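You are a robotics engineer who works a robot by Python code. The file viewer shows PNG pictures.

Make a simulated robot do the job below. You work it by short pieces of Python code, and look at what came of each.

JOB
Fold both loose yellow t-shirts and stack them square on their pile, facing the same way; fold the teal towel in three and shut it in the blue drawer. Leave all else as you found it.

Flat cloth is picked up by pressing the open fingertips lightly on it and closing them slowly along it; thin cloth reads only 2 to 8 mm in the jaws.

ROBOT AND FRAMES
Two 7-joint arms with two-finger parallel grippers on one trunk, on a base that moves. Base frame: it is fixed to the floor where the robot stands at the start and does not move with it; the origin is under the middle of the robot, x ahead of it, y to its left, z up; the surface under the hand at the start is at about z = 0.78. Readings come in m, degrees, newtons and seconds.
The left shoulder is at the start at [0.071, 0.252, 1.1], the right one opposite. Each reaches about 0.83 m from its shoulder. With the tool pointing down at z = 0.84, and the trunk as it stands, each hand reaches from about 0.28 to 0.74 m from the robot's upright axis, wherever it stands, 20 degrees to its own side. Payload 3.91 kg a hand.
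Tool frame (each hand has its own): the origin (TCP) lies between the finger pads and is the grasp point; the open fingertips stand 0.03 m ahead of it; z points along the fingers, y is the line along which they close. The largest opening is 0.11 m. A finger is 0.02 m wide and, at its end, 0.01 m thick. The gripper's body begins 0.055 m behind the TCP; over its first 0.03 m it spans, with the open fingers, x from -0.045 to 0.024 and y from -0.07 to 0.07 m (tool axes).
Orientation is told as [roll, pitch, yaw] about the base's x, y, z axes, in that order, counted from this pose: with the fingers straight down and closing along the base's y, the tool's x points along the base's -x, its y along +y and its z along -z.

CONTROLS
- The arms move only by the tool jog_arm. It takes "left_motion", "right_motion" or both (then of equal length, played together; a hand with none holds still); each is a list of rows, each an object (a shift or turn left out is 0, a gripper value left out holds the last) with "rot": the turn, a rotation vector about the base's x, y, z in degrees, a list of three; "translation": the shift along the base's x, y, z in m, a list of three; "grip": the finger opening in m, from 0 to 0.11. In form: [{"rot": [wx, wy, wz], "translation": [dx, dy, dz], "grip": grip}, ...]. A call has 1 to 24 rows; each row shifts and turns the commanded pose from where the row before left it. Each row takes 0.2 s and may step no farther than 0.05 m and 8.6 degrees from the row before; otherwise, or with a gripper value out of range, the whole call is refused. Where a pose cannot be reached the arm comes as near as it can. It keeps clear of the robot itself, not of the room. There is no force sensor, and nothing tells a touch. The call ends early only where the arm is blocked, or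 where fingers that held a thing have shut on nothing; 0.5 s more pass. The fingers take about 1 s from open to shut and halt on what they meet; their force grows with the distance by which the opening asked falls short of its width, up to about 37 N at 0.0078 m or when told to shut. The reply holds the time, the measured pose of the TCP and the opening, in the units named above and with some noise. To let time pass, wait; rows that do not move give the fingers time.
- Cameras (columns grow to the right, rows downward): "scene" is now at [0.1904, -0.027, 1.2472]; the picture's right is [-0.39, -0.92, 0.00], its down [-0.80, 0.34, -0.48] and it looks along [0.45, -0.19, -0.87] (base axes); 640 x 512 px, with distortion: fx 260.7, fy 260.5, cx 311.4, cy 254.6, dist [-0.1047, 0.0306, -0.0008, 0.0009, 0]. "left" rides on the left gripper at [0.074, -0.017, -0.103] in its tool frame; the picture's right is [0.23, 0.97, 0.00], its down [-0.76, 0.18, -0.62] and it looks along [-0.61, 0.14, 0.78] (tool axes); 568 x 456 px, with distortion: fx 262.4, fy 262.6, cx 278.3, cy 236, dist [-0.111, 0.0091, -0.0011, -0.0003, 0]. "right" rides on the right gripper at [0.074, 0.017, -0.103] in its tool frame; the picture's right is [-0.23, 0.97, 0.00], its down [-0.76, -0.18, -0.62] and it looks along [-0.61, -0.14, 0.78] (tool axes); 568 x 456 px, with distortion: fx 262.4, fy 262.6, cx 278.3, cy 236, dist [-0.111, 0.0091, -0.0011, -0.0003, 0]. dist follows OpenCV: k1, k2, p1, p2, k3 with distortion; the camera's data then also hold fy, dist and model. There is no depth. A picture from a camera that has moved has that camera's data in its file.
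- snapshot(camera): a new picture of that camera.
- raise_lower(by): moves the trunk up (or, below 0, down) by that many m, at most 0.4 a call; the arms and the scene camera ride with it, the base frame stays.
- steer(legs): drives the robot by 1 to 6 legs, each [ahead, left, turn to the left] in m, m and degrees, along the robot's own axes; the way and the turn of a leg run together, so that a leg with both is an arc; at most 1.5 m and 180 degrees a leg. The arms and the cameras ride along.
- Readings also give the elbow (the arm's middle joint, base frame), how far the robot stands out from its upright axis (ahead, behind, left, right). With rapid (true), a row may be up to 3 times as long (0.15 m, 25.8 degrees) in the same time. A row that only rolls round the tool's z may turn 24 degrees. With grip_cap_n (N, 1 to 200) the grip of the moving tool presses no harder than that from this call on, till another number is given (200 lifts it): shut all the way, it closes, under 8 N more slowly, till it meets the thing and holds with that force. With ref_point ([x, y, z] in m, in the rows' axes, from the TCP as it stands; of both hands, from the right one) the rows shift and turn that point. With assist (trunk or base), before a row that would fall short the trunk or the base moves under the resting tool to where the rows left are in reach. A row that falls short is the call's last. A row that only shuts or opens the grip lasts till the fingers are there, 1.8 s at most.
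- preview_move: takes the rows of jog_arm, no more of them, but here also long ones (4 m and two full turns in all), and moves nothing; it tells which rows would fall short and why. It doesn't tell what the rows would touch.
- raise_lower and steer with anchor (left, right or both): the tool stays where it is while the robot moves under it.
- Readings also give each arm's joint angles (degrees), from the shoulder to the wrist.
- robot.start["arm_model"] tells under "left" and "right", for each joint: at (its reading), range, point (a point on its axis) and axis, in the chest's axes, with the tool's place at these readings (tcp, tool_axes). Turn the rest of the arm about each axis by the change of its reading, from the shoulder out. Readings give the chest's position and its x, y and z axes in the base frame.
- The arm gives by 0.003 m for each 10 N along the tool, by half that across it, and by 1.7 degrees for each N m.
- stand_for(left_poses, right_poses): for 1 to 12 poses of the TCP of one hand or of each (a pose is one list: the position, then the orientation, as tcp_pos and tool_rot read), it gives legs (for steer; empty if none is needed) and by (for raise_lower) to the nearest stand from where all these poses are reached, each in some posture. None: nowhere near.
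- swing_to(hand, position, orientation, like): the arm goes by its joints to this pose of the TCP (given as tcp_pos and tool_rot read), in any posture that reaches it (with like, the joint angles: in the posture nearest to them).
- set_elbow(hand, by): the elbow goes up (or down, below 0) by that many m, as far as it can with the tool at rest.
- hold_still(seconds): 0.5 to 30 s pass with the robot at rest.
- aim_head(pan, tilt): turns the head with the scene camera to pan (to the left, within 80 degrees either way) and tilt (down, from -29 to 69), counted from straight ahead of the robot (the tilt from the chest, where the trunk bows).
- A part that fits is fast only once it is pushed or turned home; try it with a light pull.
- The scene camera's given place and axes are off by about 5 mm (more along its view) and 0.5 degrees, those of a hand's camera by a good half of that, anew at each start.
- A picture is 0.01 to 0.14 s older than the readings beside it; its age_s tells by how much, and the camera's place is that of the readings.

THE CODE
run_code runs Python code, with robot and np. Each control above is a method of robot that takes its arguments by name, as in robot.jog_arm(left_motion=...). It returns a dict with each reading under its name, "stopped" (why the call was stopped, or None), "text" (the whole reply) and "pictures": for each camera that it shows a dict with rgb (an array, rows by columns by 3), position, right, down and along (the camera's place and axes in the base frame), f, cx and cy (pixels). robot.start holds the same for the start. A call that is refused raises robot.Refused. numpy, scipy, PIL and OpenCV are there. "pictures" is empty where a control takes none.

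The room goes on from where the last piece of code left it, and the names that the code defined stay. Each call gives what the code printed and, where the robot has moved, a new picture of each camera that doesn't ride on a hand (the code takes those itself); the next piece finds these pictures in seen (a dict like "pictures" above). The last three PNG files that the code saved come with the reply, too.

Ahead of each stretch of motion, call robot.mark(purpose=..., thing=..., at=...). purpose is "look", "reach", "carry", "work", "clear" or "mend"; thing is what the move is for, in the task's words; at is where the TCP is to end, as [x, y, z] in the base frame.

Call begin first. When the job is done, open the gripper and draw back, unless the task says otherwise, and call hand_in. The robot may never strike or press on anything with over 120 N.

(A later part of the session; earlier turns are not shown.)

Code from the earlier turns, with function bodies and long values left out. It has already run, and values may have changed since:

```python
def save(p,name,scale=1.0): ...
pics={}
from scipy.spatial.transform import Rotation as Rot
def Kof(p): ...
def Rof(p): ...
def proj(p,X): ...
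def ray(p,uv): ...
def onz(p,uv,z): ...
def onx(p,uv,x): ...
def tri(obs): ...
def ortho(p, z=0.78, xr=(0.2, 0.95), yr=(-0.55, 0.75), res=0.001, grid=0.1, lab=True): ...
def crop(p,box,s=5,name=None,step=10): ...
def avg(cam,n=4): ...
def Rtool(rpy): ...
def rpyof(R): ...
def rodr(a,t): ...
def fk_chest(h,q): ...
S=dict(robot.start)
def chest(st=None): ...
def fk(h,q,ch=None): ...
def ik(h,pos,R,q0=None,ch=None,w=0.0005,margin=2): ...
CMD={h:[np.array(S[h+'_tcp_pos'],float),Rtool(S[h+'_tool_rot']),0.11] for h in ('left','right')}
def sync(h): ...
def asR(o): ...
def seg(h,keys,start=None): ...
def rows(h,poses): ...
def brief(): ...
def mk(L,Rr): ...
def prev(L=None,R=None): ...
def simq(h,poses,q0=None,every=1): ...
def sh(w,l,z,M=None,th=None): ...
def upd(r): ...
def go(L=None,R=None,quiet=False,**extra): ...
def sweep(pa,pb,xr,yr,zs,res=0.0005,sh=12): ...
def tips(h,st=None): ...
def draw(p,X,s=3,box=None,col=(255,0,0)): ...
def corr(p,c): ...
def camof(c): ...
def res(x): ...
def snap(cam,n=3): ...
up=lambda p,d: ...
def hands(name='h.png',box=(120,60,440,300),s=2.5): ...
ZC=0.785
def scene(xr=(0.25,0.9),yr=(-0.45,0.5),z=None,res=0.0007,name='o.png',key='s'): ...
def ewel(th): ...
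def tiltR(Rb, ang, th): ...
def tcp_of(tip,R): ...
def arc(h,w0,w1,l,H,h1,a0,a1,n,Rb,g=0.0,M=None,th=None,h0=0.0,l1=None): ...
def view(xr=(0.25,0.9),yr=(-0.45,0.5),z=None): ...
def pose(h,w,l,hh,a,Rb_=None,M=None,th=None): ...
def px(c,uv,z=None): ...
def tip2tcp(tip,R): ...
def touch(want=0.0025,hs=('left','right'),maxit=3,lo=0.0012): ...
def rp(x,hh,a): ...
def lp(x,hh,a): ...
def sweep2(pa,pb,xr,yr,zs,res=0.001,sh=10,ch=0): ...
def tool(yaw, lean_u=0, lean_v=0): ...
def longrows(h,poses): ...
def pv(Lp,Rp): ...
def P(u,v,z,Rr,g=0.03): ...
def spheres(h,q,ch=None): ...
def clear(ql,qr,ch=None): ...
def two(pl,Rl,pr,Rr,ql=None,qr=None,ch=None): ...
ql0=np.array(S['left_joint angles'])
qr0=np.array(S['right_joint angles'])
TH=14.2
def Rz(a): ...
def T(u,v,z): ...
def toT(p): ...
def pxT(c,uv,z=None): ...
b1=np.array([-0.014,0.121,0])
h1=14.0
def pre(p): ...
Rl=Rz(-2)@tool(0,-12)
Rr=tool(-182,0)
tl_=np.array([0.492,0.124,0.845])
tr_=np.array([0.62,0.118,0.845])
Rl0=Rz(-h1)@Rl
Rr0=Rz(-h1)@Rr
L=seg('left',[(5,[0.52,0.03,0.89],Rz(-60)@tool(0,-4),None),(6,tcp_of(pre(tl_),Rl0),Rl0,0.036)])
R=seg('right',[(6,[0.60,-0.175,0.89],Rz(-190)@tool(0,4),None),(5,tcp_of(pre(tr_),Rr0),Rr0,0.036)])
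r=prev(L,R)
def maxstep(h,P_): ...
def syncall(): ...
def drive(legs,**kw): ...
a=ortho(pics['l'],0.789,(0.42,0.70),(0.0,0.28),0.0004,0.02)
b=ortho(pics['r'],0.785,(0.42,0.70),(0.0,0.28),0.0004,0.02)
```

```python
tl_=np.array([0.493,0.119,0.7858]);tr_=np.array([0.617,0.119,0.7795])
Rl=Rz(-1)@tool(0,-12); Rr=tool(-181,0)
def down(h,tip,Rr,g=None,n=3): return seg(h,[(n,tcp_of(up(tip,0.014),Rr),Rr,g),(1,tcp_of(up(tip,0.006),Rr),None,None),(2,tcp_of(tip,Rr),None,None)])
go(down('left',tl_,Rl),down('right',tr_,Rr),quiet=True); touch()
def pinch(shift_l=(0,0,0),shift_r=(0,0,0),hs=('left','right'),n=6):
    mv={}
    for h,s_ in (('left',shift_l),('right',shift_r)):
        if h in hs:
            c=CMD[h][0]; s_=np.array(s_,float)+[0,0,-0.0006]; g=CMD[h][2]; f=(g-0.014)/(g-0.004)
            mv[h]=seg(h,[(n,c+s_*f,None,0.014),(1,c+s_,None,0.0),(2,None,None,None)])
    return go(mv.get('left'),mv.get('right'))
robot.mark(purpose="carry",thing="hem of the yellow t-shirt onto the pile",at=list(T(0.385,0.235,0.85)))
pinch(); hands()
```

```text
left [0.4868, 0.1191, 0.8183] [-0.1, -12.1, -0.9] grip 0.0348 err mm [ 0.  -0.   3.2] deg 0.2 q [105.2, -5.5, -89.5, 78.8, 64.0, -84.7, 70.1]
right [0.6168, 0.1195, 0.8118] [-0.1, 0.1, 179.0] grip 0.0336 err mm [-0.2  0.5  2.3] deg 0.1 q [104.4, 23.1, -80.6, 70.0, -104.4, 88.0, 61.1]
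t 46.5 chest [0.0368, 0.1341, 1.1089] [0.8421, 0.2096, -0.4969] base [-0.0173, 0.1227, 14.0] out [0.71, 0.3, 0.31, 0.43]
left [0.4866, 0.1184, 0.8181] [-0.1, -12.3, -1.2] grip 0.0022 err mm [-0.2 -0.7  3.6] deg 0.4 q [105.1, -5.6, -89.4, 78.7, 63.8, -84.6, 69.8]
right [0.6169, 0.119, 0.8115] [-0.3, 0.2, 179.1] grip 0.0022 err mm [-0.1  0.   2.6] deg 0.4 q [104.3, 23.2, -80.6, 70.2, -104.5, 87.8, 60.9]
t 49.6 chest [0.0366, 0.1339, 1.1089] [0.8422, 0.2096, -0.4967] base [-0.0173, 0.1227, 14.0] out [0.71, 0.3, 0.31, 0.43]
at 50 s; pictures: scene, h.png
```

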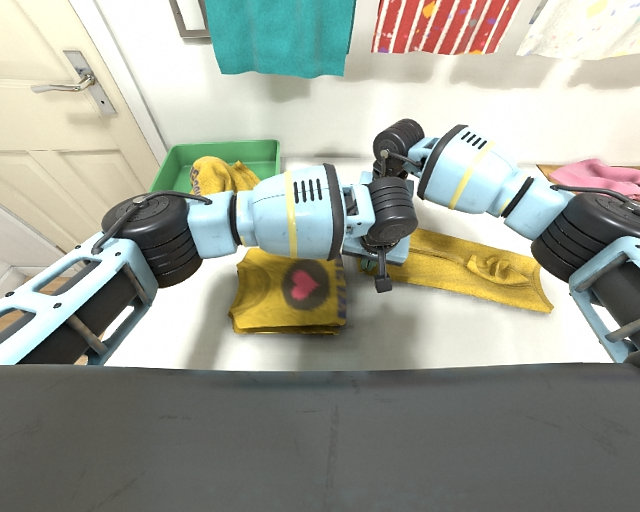

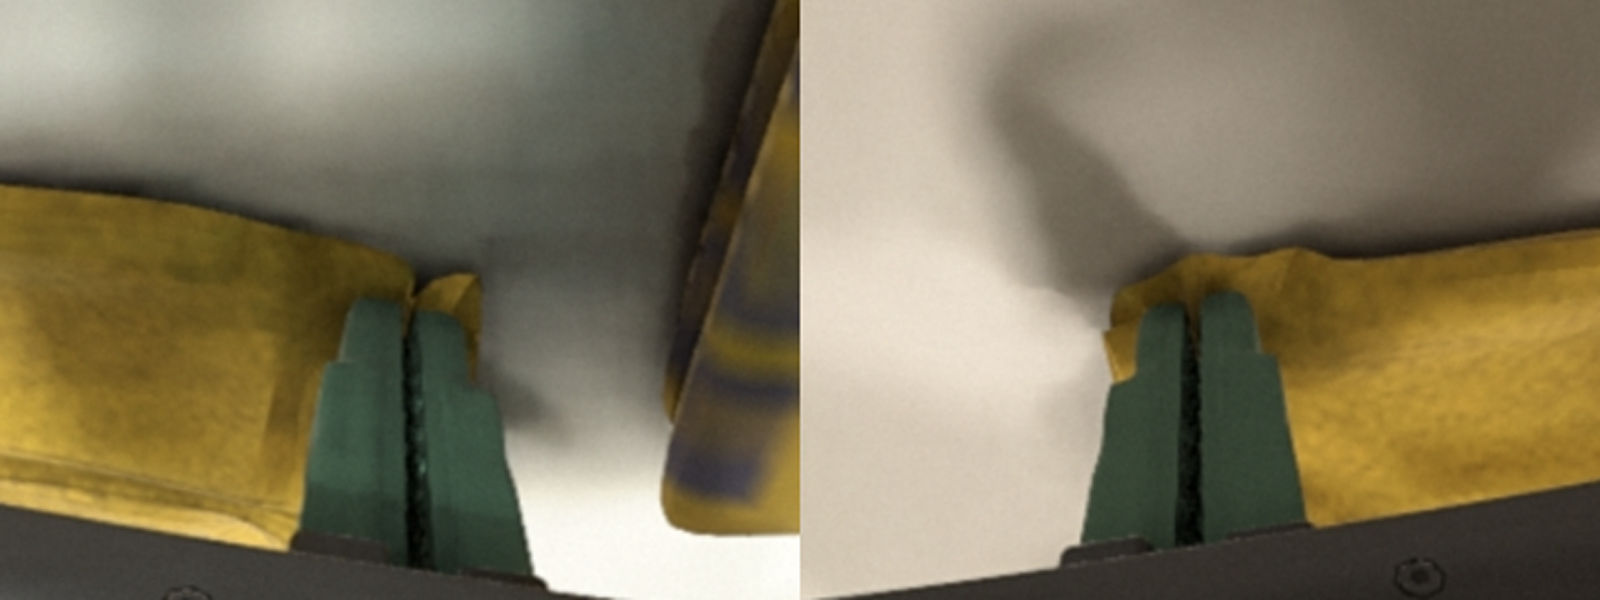

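```python
def pair(uc,v,z,ang,sp=0.124,lu=-12,lf=0,lv=0,g=0.0,dz=(0,-0.005),yl=0,yr=-180):
    # centre (table axes), ang = turn of the pair against the table
    d=Rz(TH+ang)@np.array([sp/2,0,0]); c=T(uc,v,z)
    Rl=Rz(TH+ang)@tool(yl,lu,lv);Rr=Rz(TH+ang)@tool(yr,lf,lv)
    return (tcp_of(c-d+[0,0,dz[0]],Rl),Rl,g),(tcp_of(c+d+[0,0,dz[1]],Rr),Rr,g)
def pairpath(keys):
    Lk=[];Rk=[]
    for n,kw in keys:
        a,b=pair(**kw); Lk.append((n,*a));Rk.append((n,*b))
    return seg('left',Lk),seg('right',Rk)
c0=toT([0.555,0.119,0]);print(c0)
K=[(2,dict(uc=c0[0]-0.003,v=c0[1]+0.004,z=0.815,ang=-14.5)),(3,dict(uc=c0[0]-0.03,v=c0[1]+0.022,z=0.865,ang=-11)),(5,dict(uc=0.462,v=0.075,z=0.875,ang=-2))]
L,R=pairpath(K); r=prev(L,R)
if 'every row' in r['text']:
    go(L,R); view((0.2,0.85),(-0.35,0.6))
```

```text
[ 0.56723375 -0.0207816   0.        ]
preview: every row is in reach
left [0.3627, 0.1717, 0.9043] [-0.2, -11.9, 12.2] grip 0.0022 err mm [-0.1  0.1 -0. ] deg 0.2 q [113.2, 6.6, -86.2, 114.6, 73.7, -98.4, 104.4]
right [0.4897, 0.1994, 0.8995] [0.0, -0.2, -168.0] grip 0.0022 err mm [-0.4  0.3 -0.5] deg 0.3 q [109.7, 18.3, -78.5, 93.1, -99.1, 98.8, 75.1]
t 52.1 chest [0.0373, 0.134, 1.1091] [0.842, 0.2096, -0.4972] base [-0.0173, 0.1227, 14.0] out [0.61, 0.3, 0.32, 0.4]
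at 53 s; pictures: scene, h.png, o.png
```

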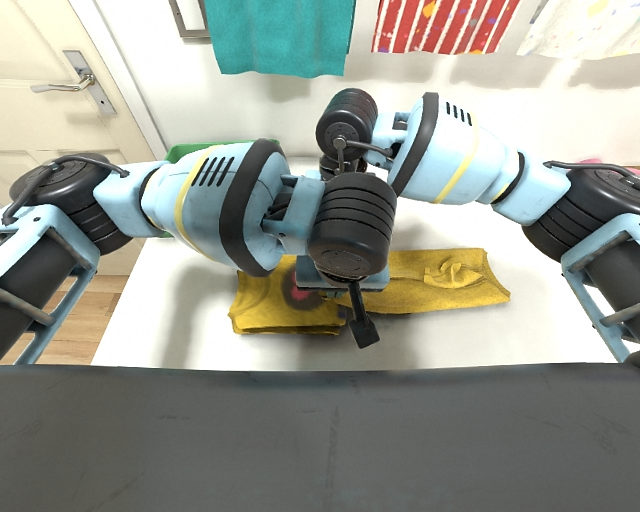

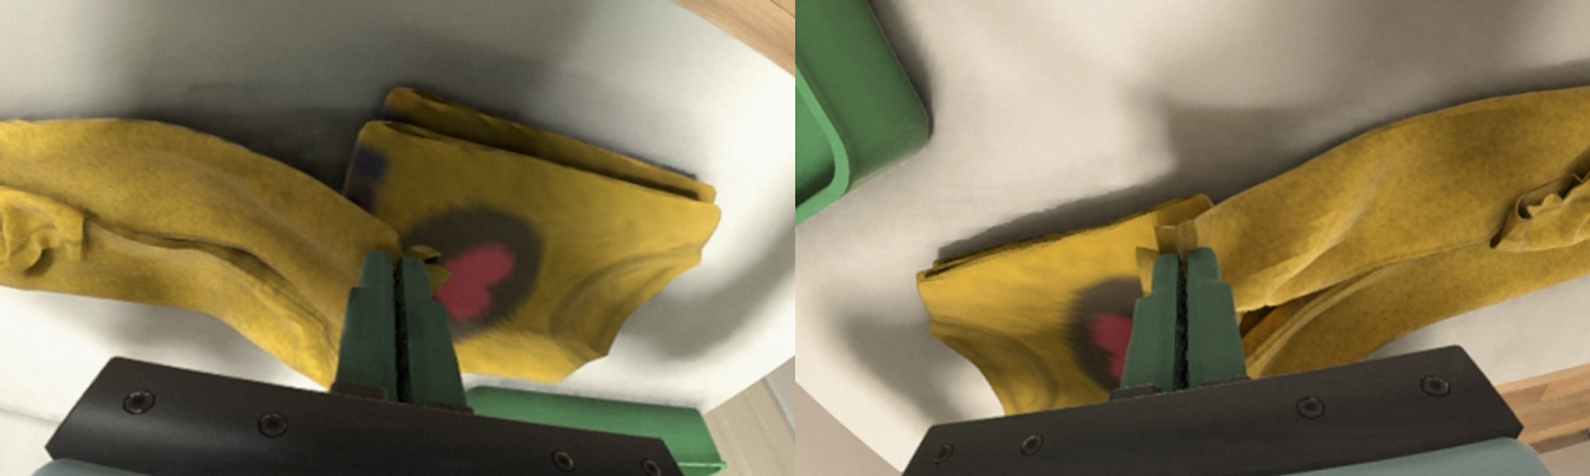

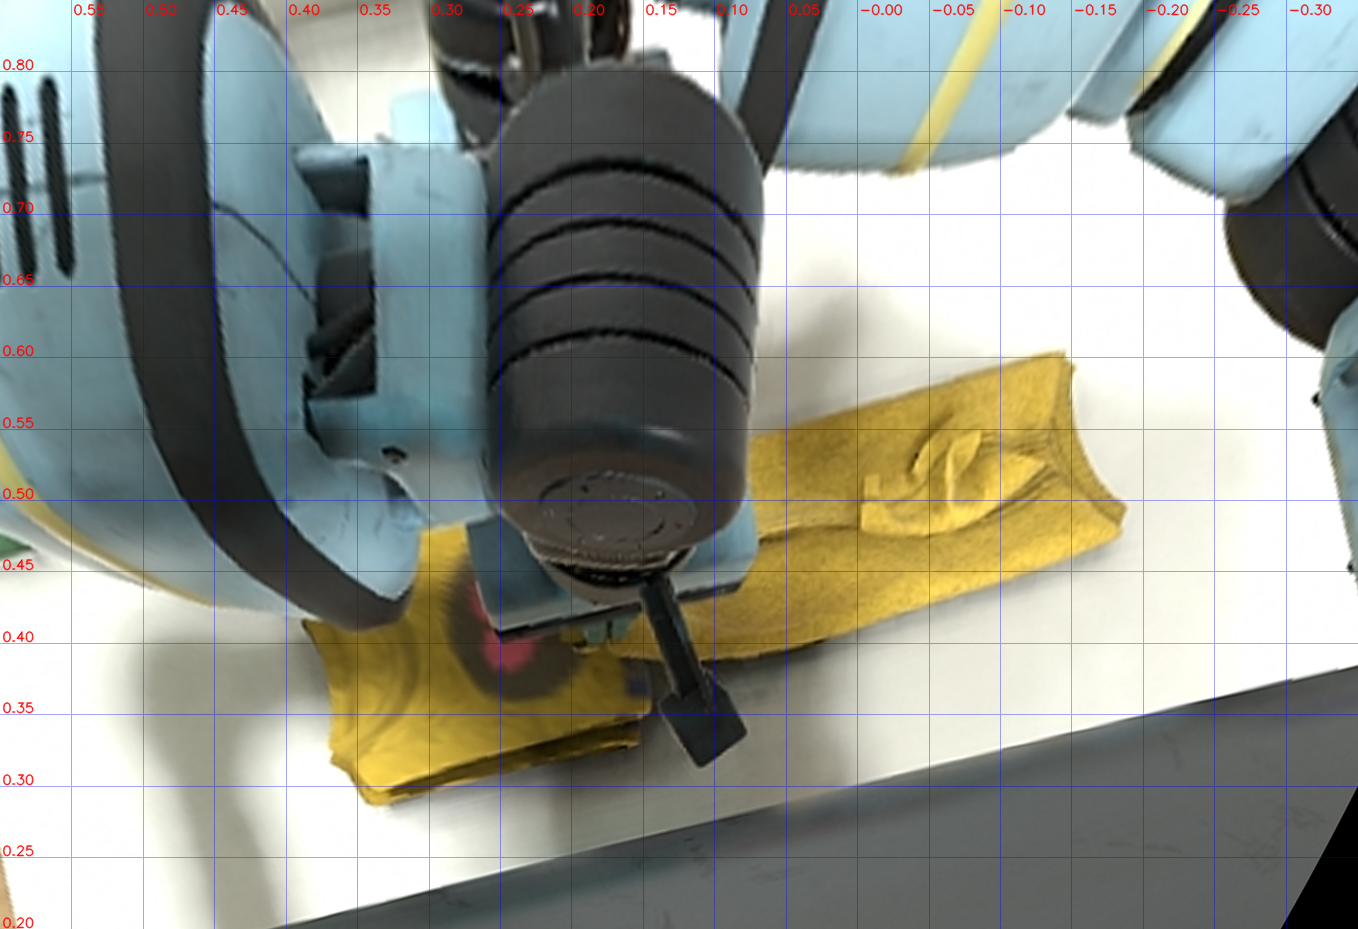

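```python
def camT(p):
    q=dict(p)
    for k in ('position','right','down','along'): q[k]=Rz(-TH)@np.asarray(p[k])
    return q
def orthoT(p,z=None,ur=(0.25,0.9),vr=(-0.4,0.55),res=0.0007,grid=0.05): return ortho(camT(p),z or ZC,ur,vr,res,grid)
def viewT(ur=(0.25,0.9),vr=(-0.4,0.55),z=None,res=0.0007,hc=True):
    pics['l']=snap('left');pics['r']=snap('right');pics['s']=snap('scene')
    if hc: save(np.hstack([pics[c]['rgb'][:340] for c in 'lr']),'h.png',1.4)
    save(orthoT(pics['s'],z,ur,vr,res),'o.png')
K=[(4,dict(uc=0.443,v=0.15,z=0.868,ang=0)),(3,dict(uc=0.444,v=0.205,z=0.848,ang=0)),(3,dict(uc=0.446,v=0.223,z=0.828,ang=0))]
L,R=pairpath(K); r=prev(L,R)
if 'every row' in r['text']:
    go(L,R); viewT(z=0.81)
```

```text
preview: every row is in reach
left [0.3113, 0.308, 0.8591] [-0.1, -11.9, 14.1] grip 0.0022 err mm [-0.2 -0.9  1.8] deg 0.2 q [107.5, 33.3, -89.9, 135.8, 66.4, -95.0, 101.5]
right [0.438, 0.3393, 0.8559] [0.1, 0.0, -166.0] grip 0.0022 err mm [ 0.2 -1.5  2.9] deg 0.2 q [107.6, -5.9, -83.2, 71.7, -104.1, 93.8, 76.5]
t 55.1 chest [0.0372, 0.1331, 1.1092] [0.8421, 0.2098, -0.4968] base [-0.0173, 0.1226, 14.0] out [0.6, 0.3, 0.47, 0.31]
at 55 s; pictures: scene, h.png, o.png
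```

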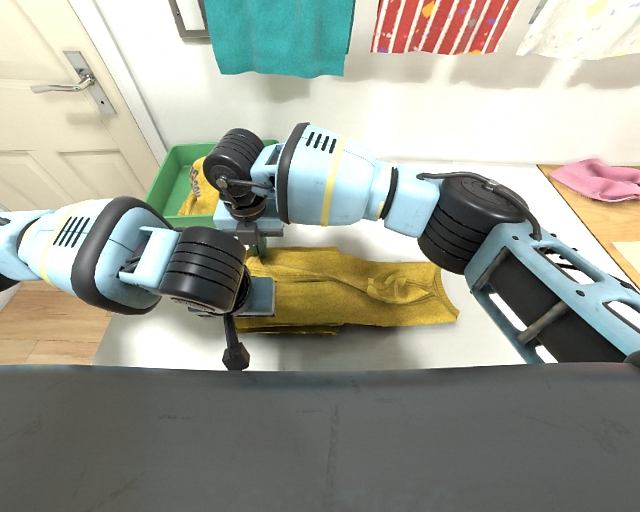

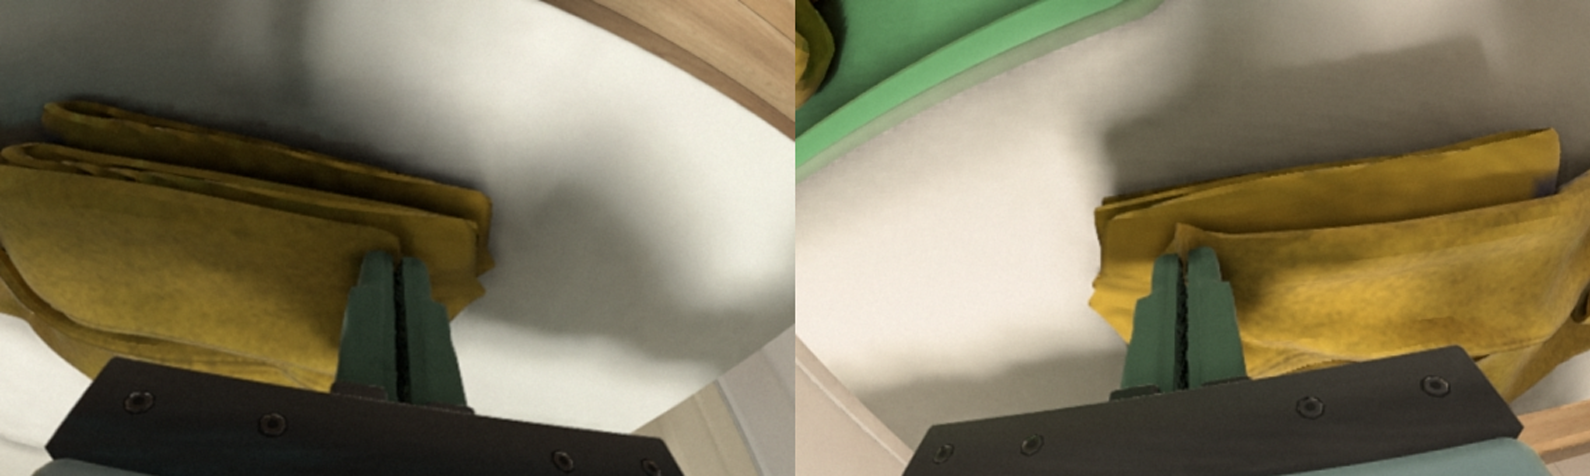

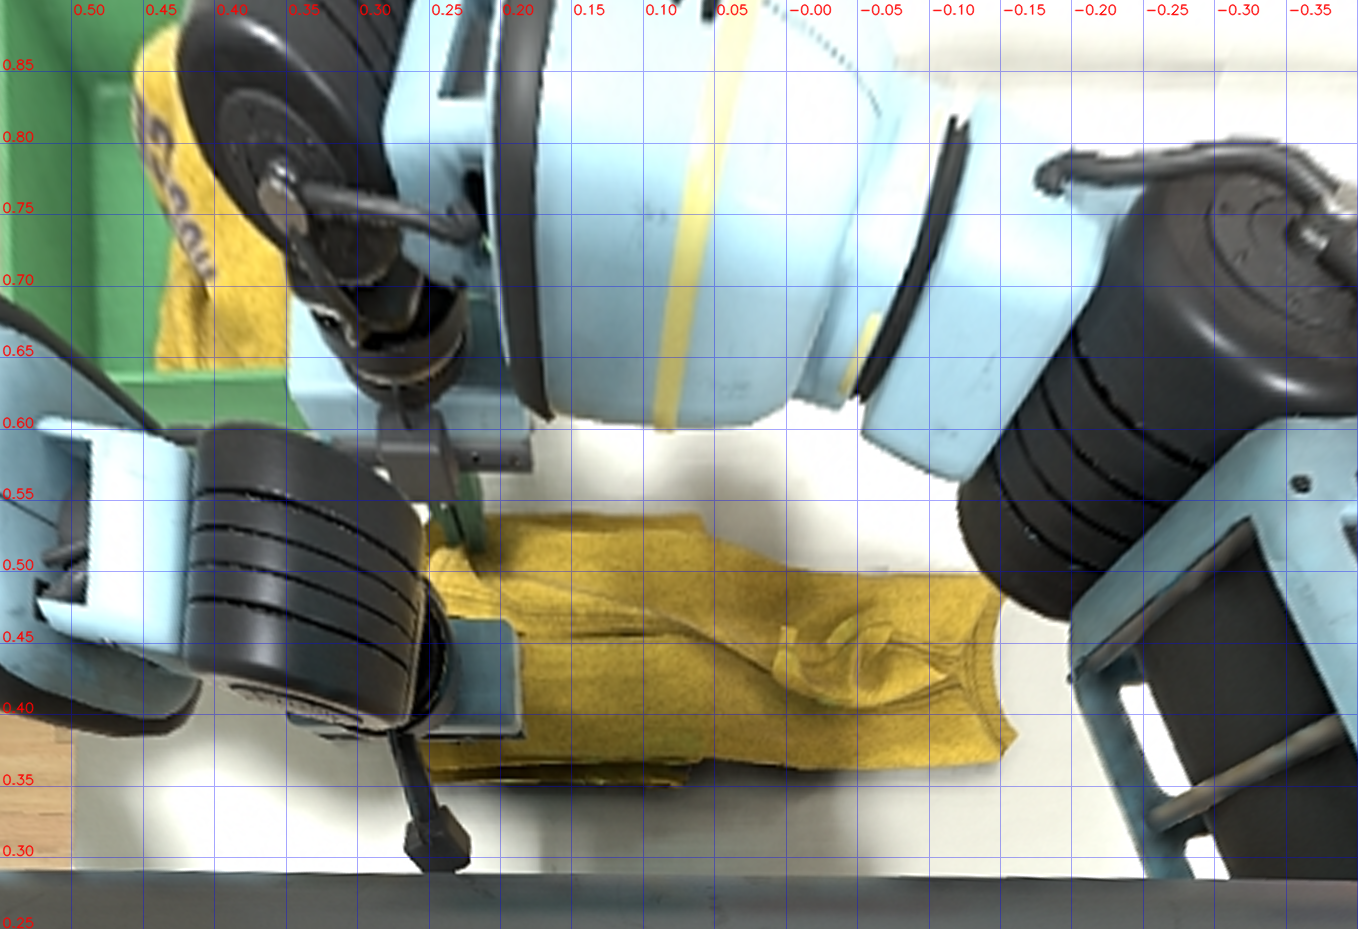

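```python
a=orthoT(pics['pile2'],0.81,(0.3,0.6),(-0.05,0.32),0.0005);b=orthoT(pics['s'],0.81,(0.3,0.6),(-0.05,0.32),0.0005)
save(np.hstack([a,b]),'o.png')
f=lambda im:np.clip(im.astype(float)*1.8,0,255)
save(np.hstack([f(pics['l']['rgb'][100:290,200:390]),f(pics['r']['rgb'][100:290,180:370])]),'h.png',4)
```

```text
at 55 s; pictures: o.png, h.png
```

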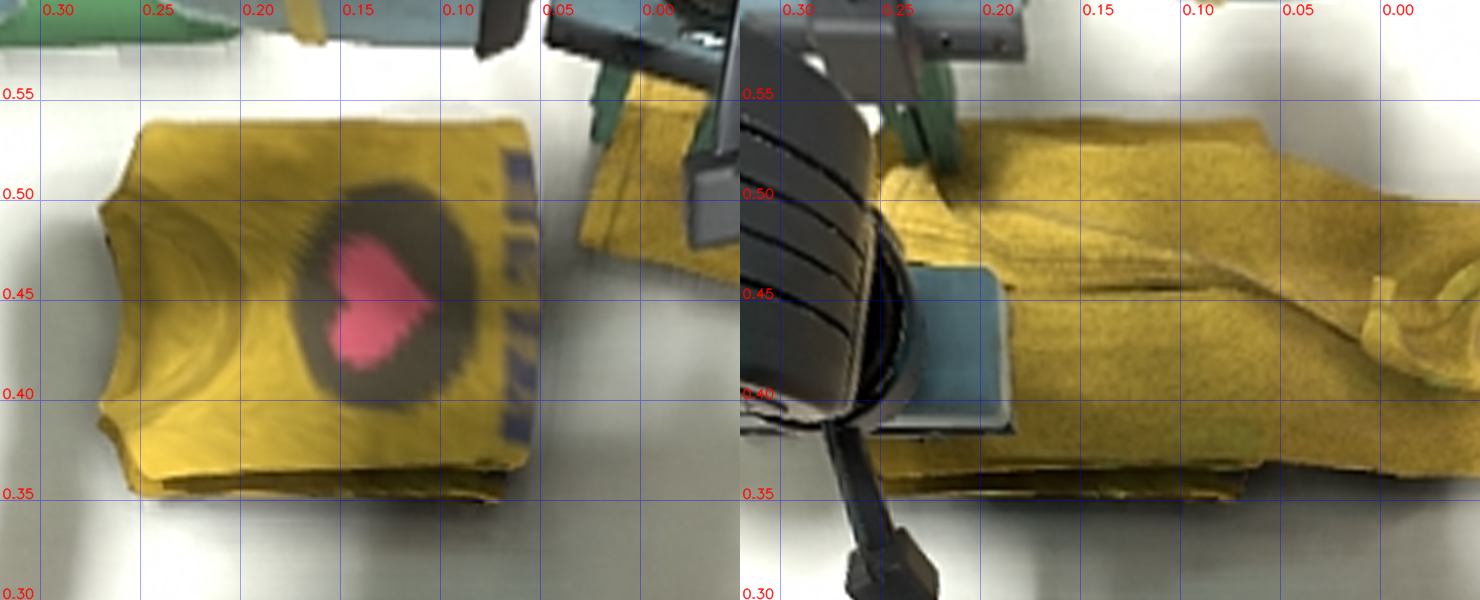

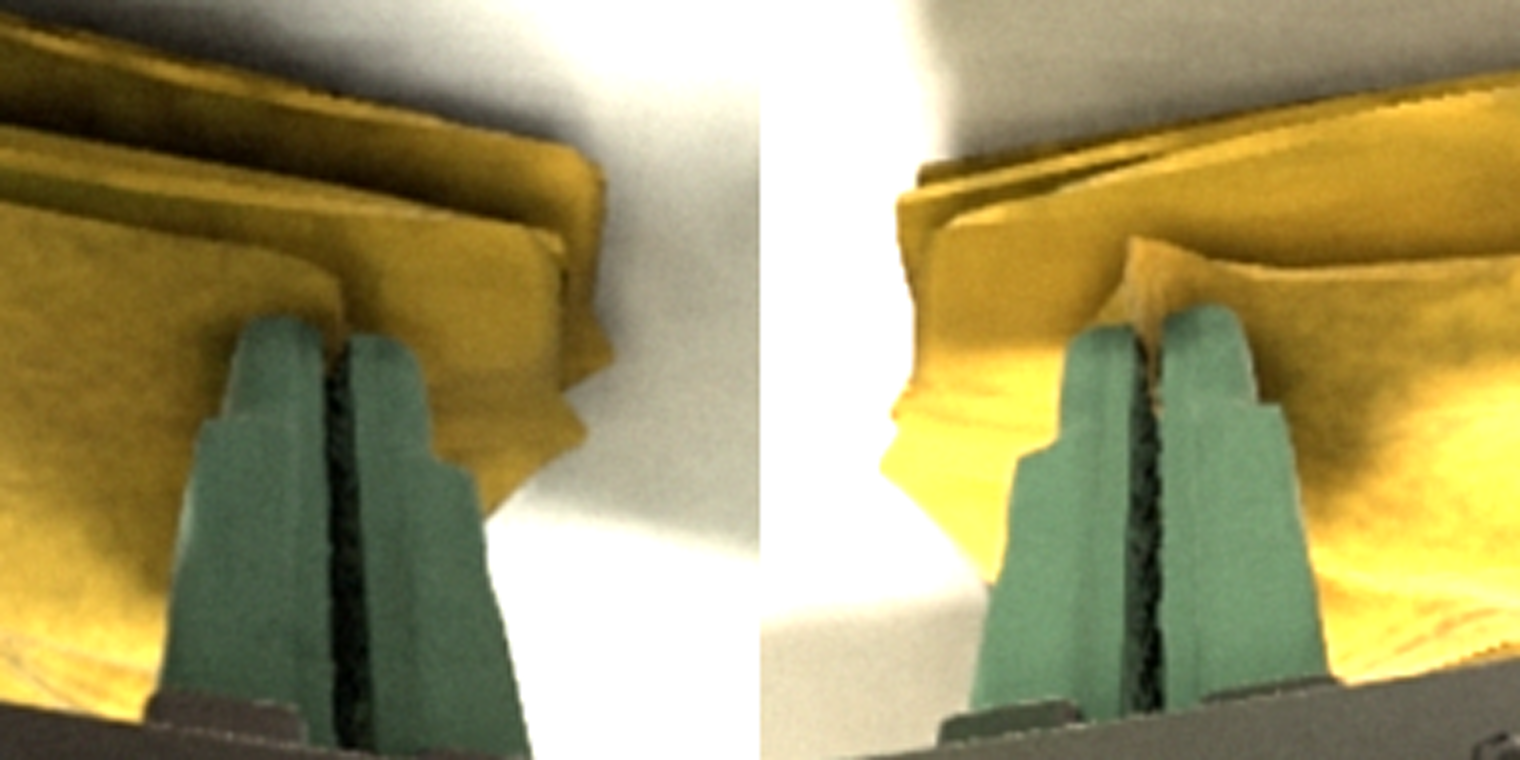

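```python
print([pxT('s',uv,0.787) for uv in ((459,313),(454,322),(441,264),(442,270))])
robot.mark(purpose="reach",thing="shoulders of the yellow t-shirt",at=list(T(0.385,-0.13,0.87)))
K=[(2,dict(uc=0.446,v=0.228,z=0.833,ang=0,g=0.016)),(2,dict(uc=0.446,v=0.232,z=0.84,ang=0,g=0.028)),(2,dict(uc=0.446,v=0.225,z=0.875,ang=0,g=0.034)),(7,dict(uc=0.445,v=-0.005,z=0.86,ang=0,g=0.036,sp=0.11,lu=-14,lf=4))]
L,R=pairpath(K); r=prev(L,R)
if 'every row' in r['text']:
    go(L,R); drive([[0,-0.125,0]]); viewT(z=0.787)
```

```text
[array([ 0.391 , -0.1744,  0.787 ]), array([ 0.373 , -0.1584,  0.787 ]), array([ 0.506 , -0.1708,  0.787 ]), array([ 0.4906, -0.1685,  0.787 ])]
preview: every row is in reach
left [0.3713, 0.0883, 0.8888] [0.0, -14.0, 14.3] grip 0.0341 err mm [-1.  -0.7 -0.3] deg 0.1 q [112.9, -8.3, -89.2, 101.3, 70.3, -97.7, 108.3]
right [0.4874, 0.1177, 0.8843] [0.1, -4.2, -165.6] grip 0.0343 err mm [-0.6 -0.6 -0.6] deg 0.3 q [106.4, 31.1, -77.0, 102.4, -96.2, 99.8, 69.4]
t 58.2 chest [0.0376, 0.1342, 1.1086] [0.8416, 0.2096, -0.4978] base [-0.0173, 0.1227, 14.0] out [0.6, 0.3, 0.31, 0.47]
left [0.401, -0.0281, 0.8888] [-0.2, -14.1, 14.4] grip 0.0341 err mm [0. 0. 0.] deg 0.0 q [112.9, -8.1, -89.2, 101.5, 70.2, -97.6, 108.4]
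right [0.517, 0.0013, 0.8843] [0.2, -4.2, -165.6] grip 0.0343 err mm [0. 0. 0.] deg 0.0 q [106.4, 30.9, -77.0, 102.2, -96.2, 99.9, 69.5]
t 60.2 chest [0.067, 0.0164, 1.1088] [0.8412, 0.2111, -0.4978] base [0.0162, 0.0, 14.4] out [0.6, 0.3, 0.31, 0.47]
at 60 s; pictures: scene, h.png, o.png
```

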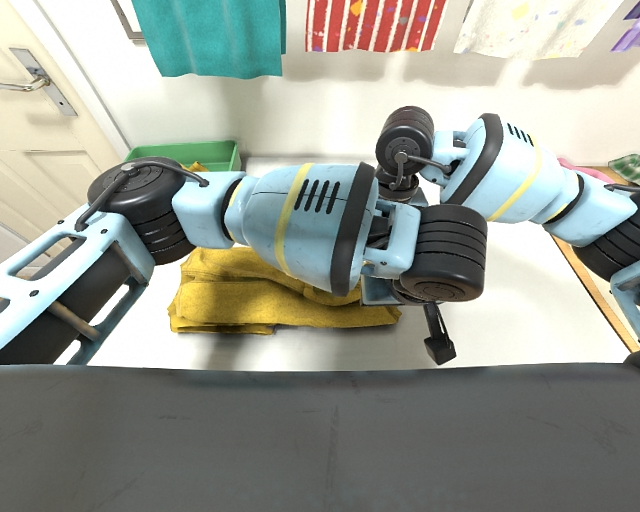

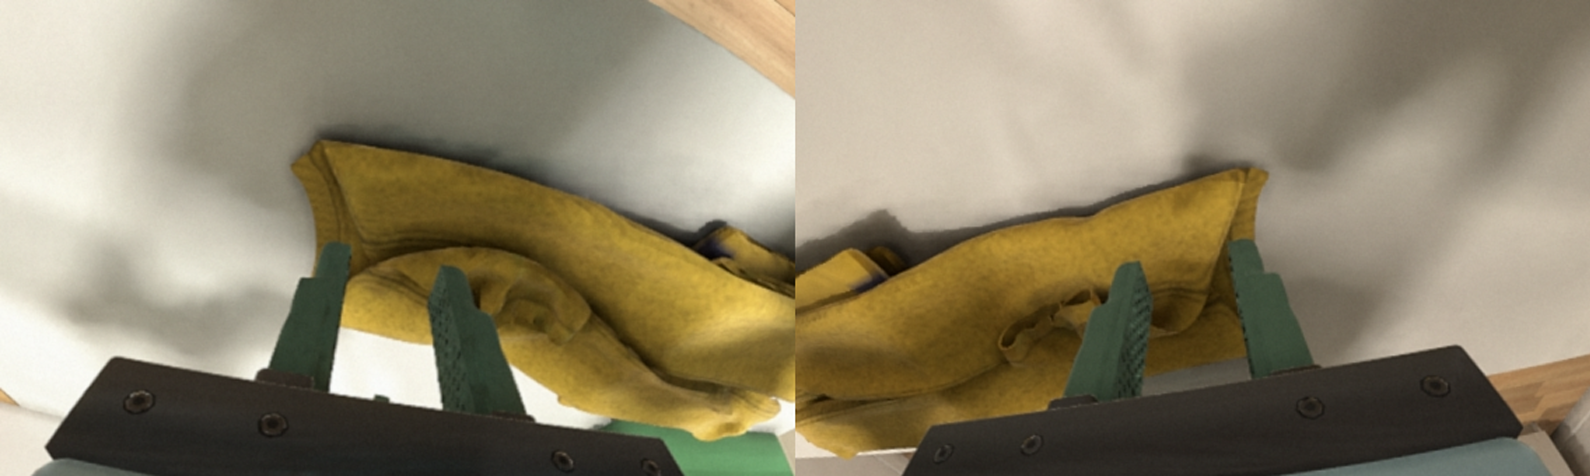

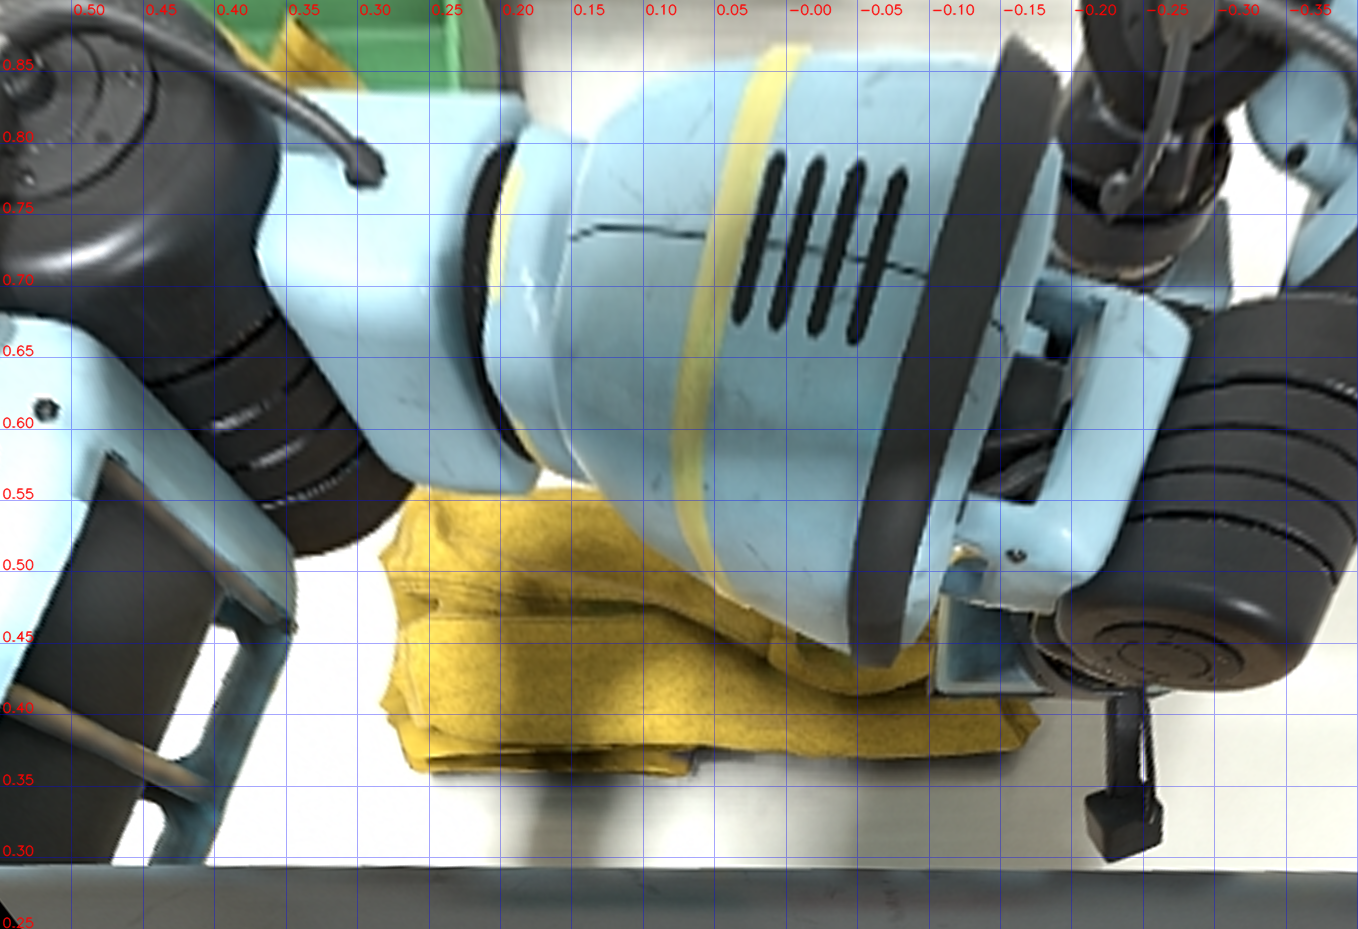

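```python
a=orthoT(pics['l'],0.789,(0.33,0.56),(-0.24,0.06),0.0004,0.02);b=orthoT(pics['r'],0.785,(0.33,0.56),(-0.24,0.06),0.0004,0.02)
save(np.hstack([a,b]),'o.png',1.05)
print(pxT('l',(291/1.4,166/1.4),0.787),pxT('l',(322/1.4,139/1.4),0.79),pxT('r',((1268-795)/1.4,174/1.4),0.783),pxT('r',((1247-795)/1.4,167/1.4),0.786))
```

```text
[ 0.3942 -0.1826  0.787 ] [ 0.3744 -0.1674  0.79  ] [ 0.5028 -0.1726  0.783 ] [ 0.51   -0.1617  0.786 ]
at 60 s; pictures: o.png
```

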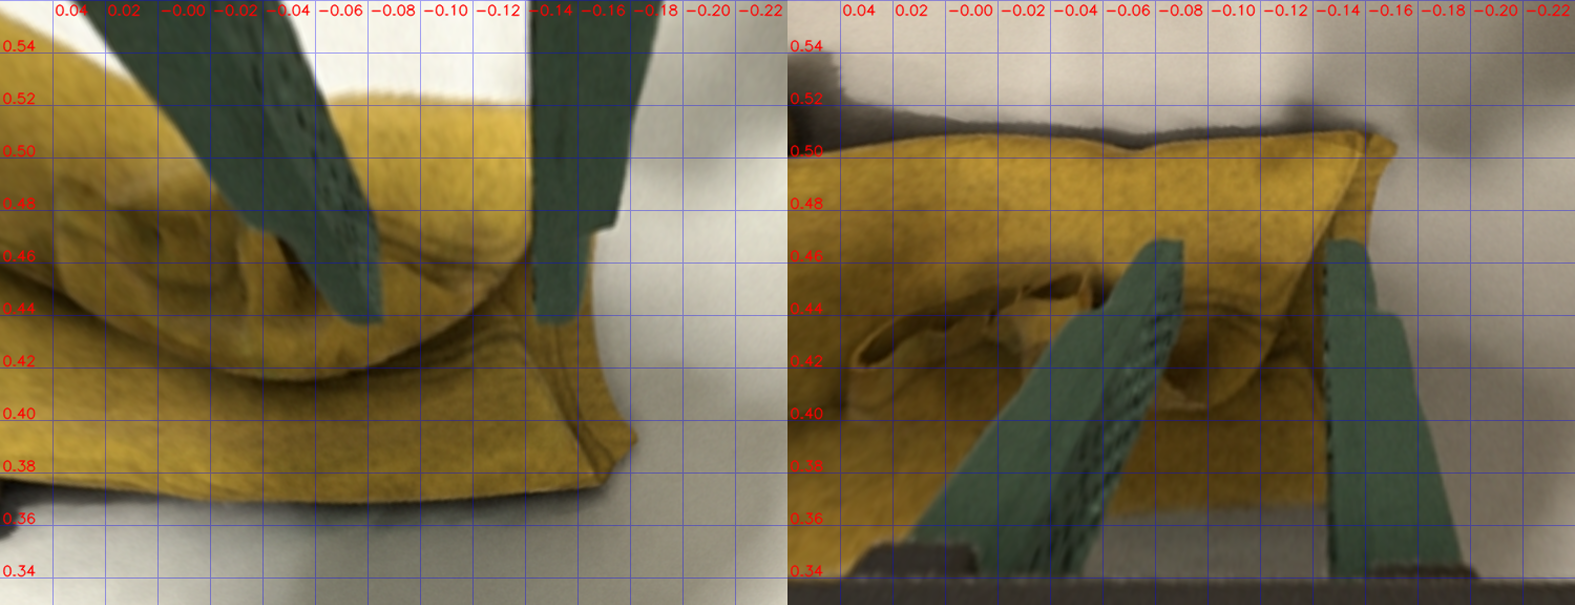

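```python
Rl=Rz(TH+2)@tool(0,-14);Rr=Rz(TH+2)@tool(-180,6)
tl_=T(0.393,-0.153,0.7862);tr_=T(0.495,-0.146,0.7798)
L=down('left',tl_,Rl,0.035,4);R=down('right',tr_,Rr,0.035,4)
r=prev(L,R)
if 'every row' in r['text']:
    go(L,R,quiet=True); touch(); hands('h0.png')
    robot.mark(purpose="work",thing="fold the yellow t-shirt in half on the pile",at=list(T(0.39,0.24,0.865)))
    pinch(); hands()
```

```text
preview: every row is in reach
left [0.4111, -0.0541, 0.8179] [0.0, -14.0, 16.2] grip 0.0341 err mm [-0.5 -0.2  2.6] deg 0.0 q [106.1, -12.8, -95.8, 91.9, 63.2, -92.1, 107.7]
right [0.5185, -0.0184, 0.813] [0.0, -5.7, -163.9] grip 0.0341 err mm [-0.2  0.8  3.4] deg 0.3 q [99.7, 33.5, -80.2, 100.5, -101.5, 93.9, 63.6]
t 61.8 chest [0.0661, 0.0165, 1.1089] [0.8418, 0.211, -0.4969] base [0.0162, -0.0002, 14.4] out [0.6, 0.3, 0.32, 0.48]
left [0.4105, -0.0533, 0.8179] [0.3, -14.1, 15.8] grip 0.0046 err mm [-1.1  0.6  3.2] deg 0.4 q [107.0, -12.9, -96.4, 91.9, 64.1, -91.6, 107.9]
right [0.5187, -0.0175, 0.8131] [-0.4, -5.8, -163.6] grip 0.0048 err mm [-0.   1.7  4.1] deg 0.5 q [99.7, 33.5, -80.1, 100.4, -101.3, 93.8, 63.1]
t 69.2 chest [0.066, 0.0169, 1.1085] [0.8416, 0.2108, -0.4973] base [0.0162, -0.0002, 14.4] out [0.6, 0.3, 0.32, 0.48]
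at 69 s; pictures: scene, h0.png, h.png
```

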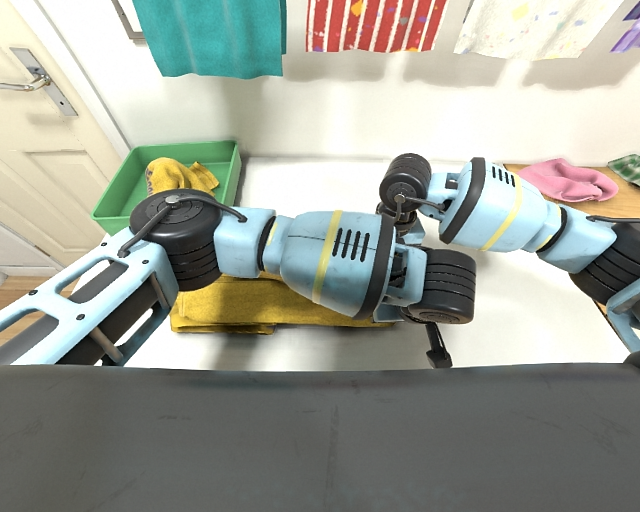

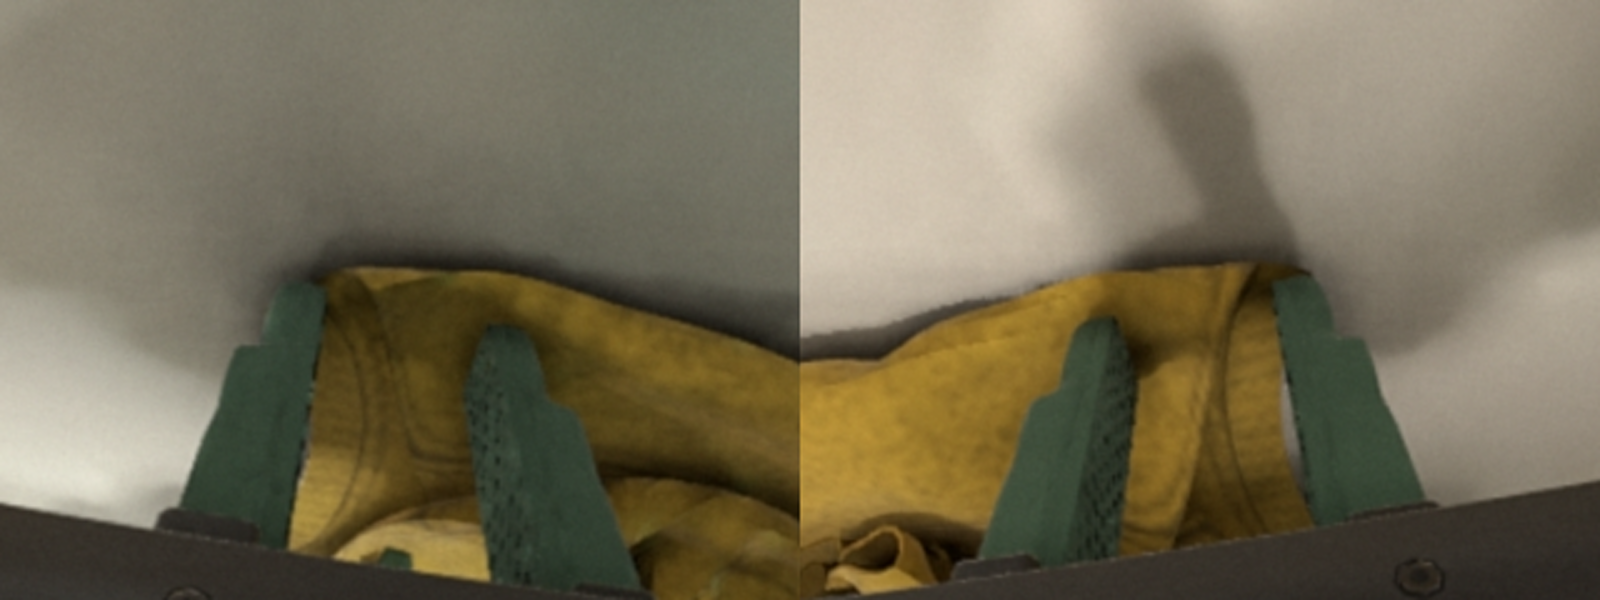

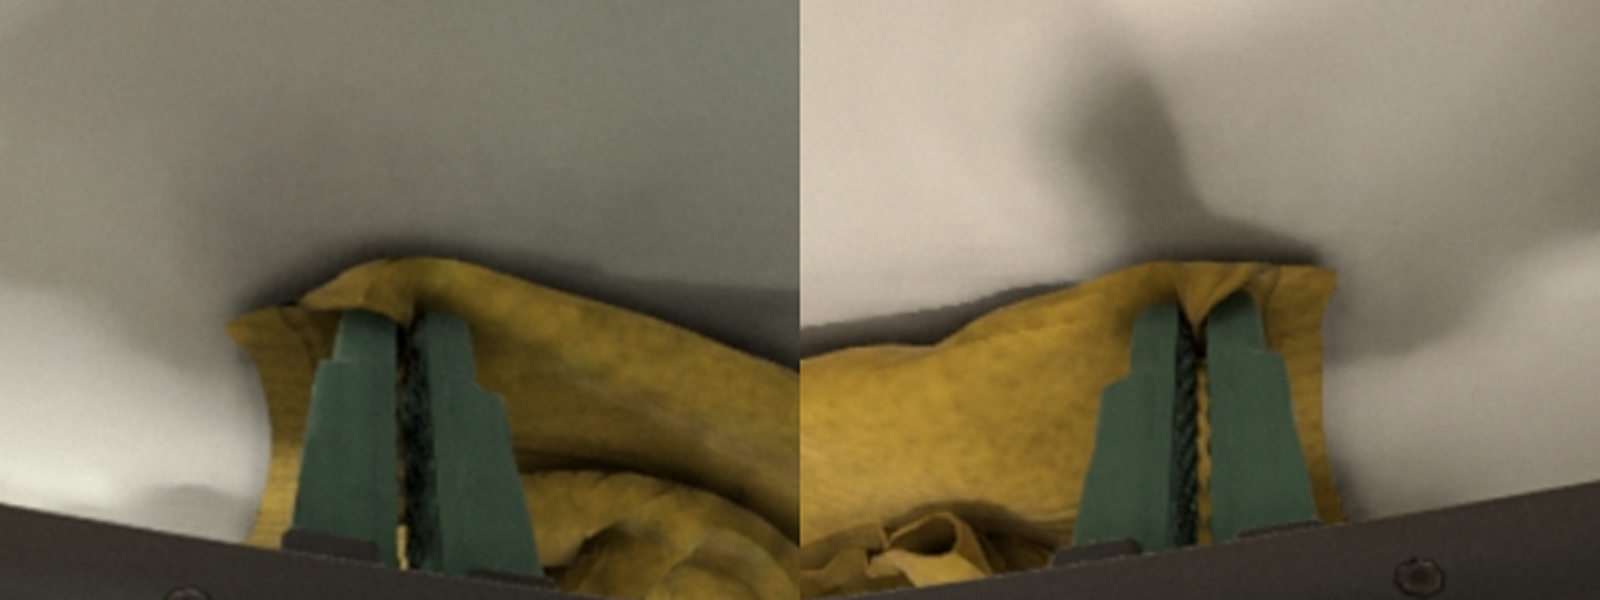

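```python
def ap(a,r=0.193,v0=0.05,z0=0.825): return dict(v=v0-r*np.cos(np.radians(a)),z=z0+r*np.sin(np.radians(a)))
kw=dict(sp=0.102,lu=-14,lf=6,dz=(0,-0.005))
K=[(2,dict(uc=0.444,v=-0.148,z=0.812,ang=2,**kw))]+[(2,dict(uc=0.445,ang=2-2*i/5,lv=2*i,**ap(a),**kw)) for i,a in enumerate((10,25,40,55,68),1)]
L,R=pairpath(K); r=prev(L,R)
ql=simq('left',L,every=20);qr=simq('right',R,every=20);print(clear(ql,qr))
if 'every row' in r['text']:
    go(L,R); viewT(z=0.825)
```

```text
preview: every row is in reach
0 [ 0.411 -0.052  0.828] [  0. -14.  16.] [108. -13. -95.  93.  65. -92. 108.] 0.0 0.0
11 [0.379 0.078 1.033] [-10. -14.  17.] [ 120.   12.  -68.  121.   85. -104.  107.] 0.0 0.0
0 [ 0.519 -0.019  0.823] [   0.   -6. -164.] [ 101.   34.  -80.  101. -100.   95.   64.] 0.0 0.0
11 [0.488 0.106 1.028] [  10.   -6. -167.] [127.   8. -80.  82. -80. 113.  77.] 0.0 0.0
(np.float64(0.045), 15, 9)
left [0.3779, 0.0787, 1.032] [-10.1, -13.9, 16.8] grip 0.0022 err mm [-1.3  0.5 -0.6] deg 0.3 q [126.4, 14.6, -74.3, 121.7, 88.2, -96.5, 108.3]
right [0.4877, 0.1062, 1.0278] [10.3, -6.0, -166.6] grip 0.0024 err mm [-0.4  0.4 -0.5] deg 0.4 q [137.5, 7.9, -94.2, 82.0, -69.4, 102.4, 74.0]
t 72.1 chest [0.0663, 0.0166, 1.1102] [0.8423, 0.2111, -0.4959] base [0.0162, -0.0002, 14.4] out [0.6, 0.3, 0.38, 0.33]
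at 72 s; pictures: scene, h.png, o.png
```

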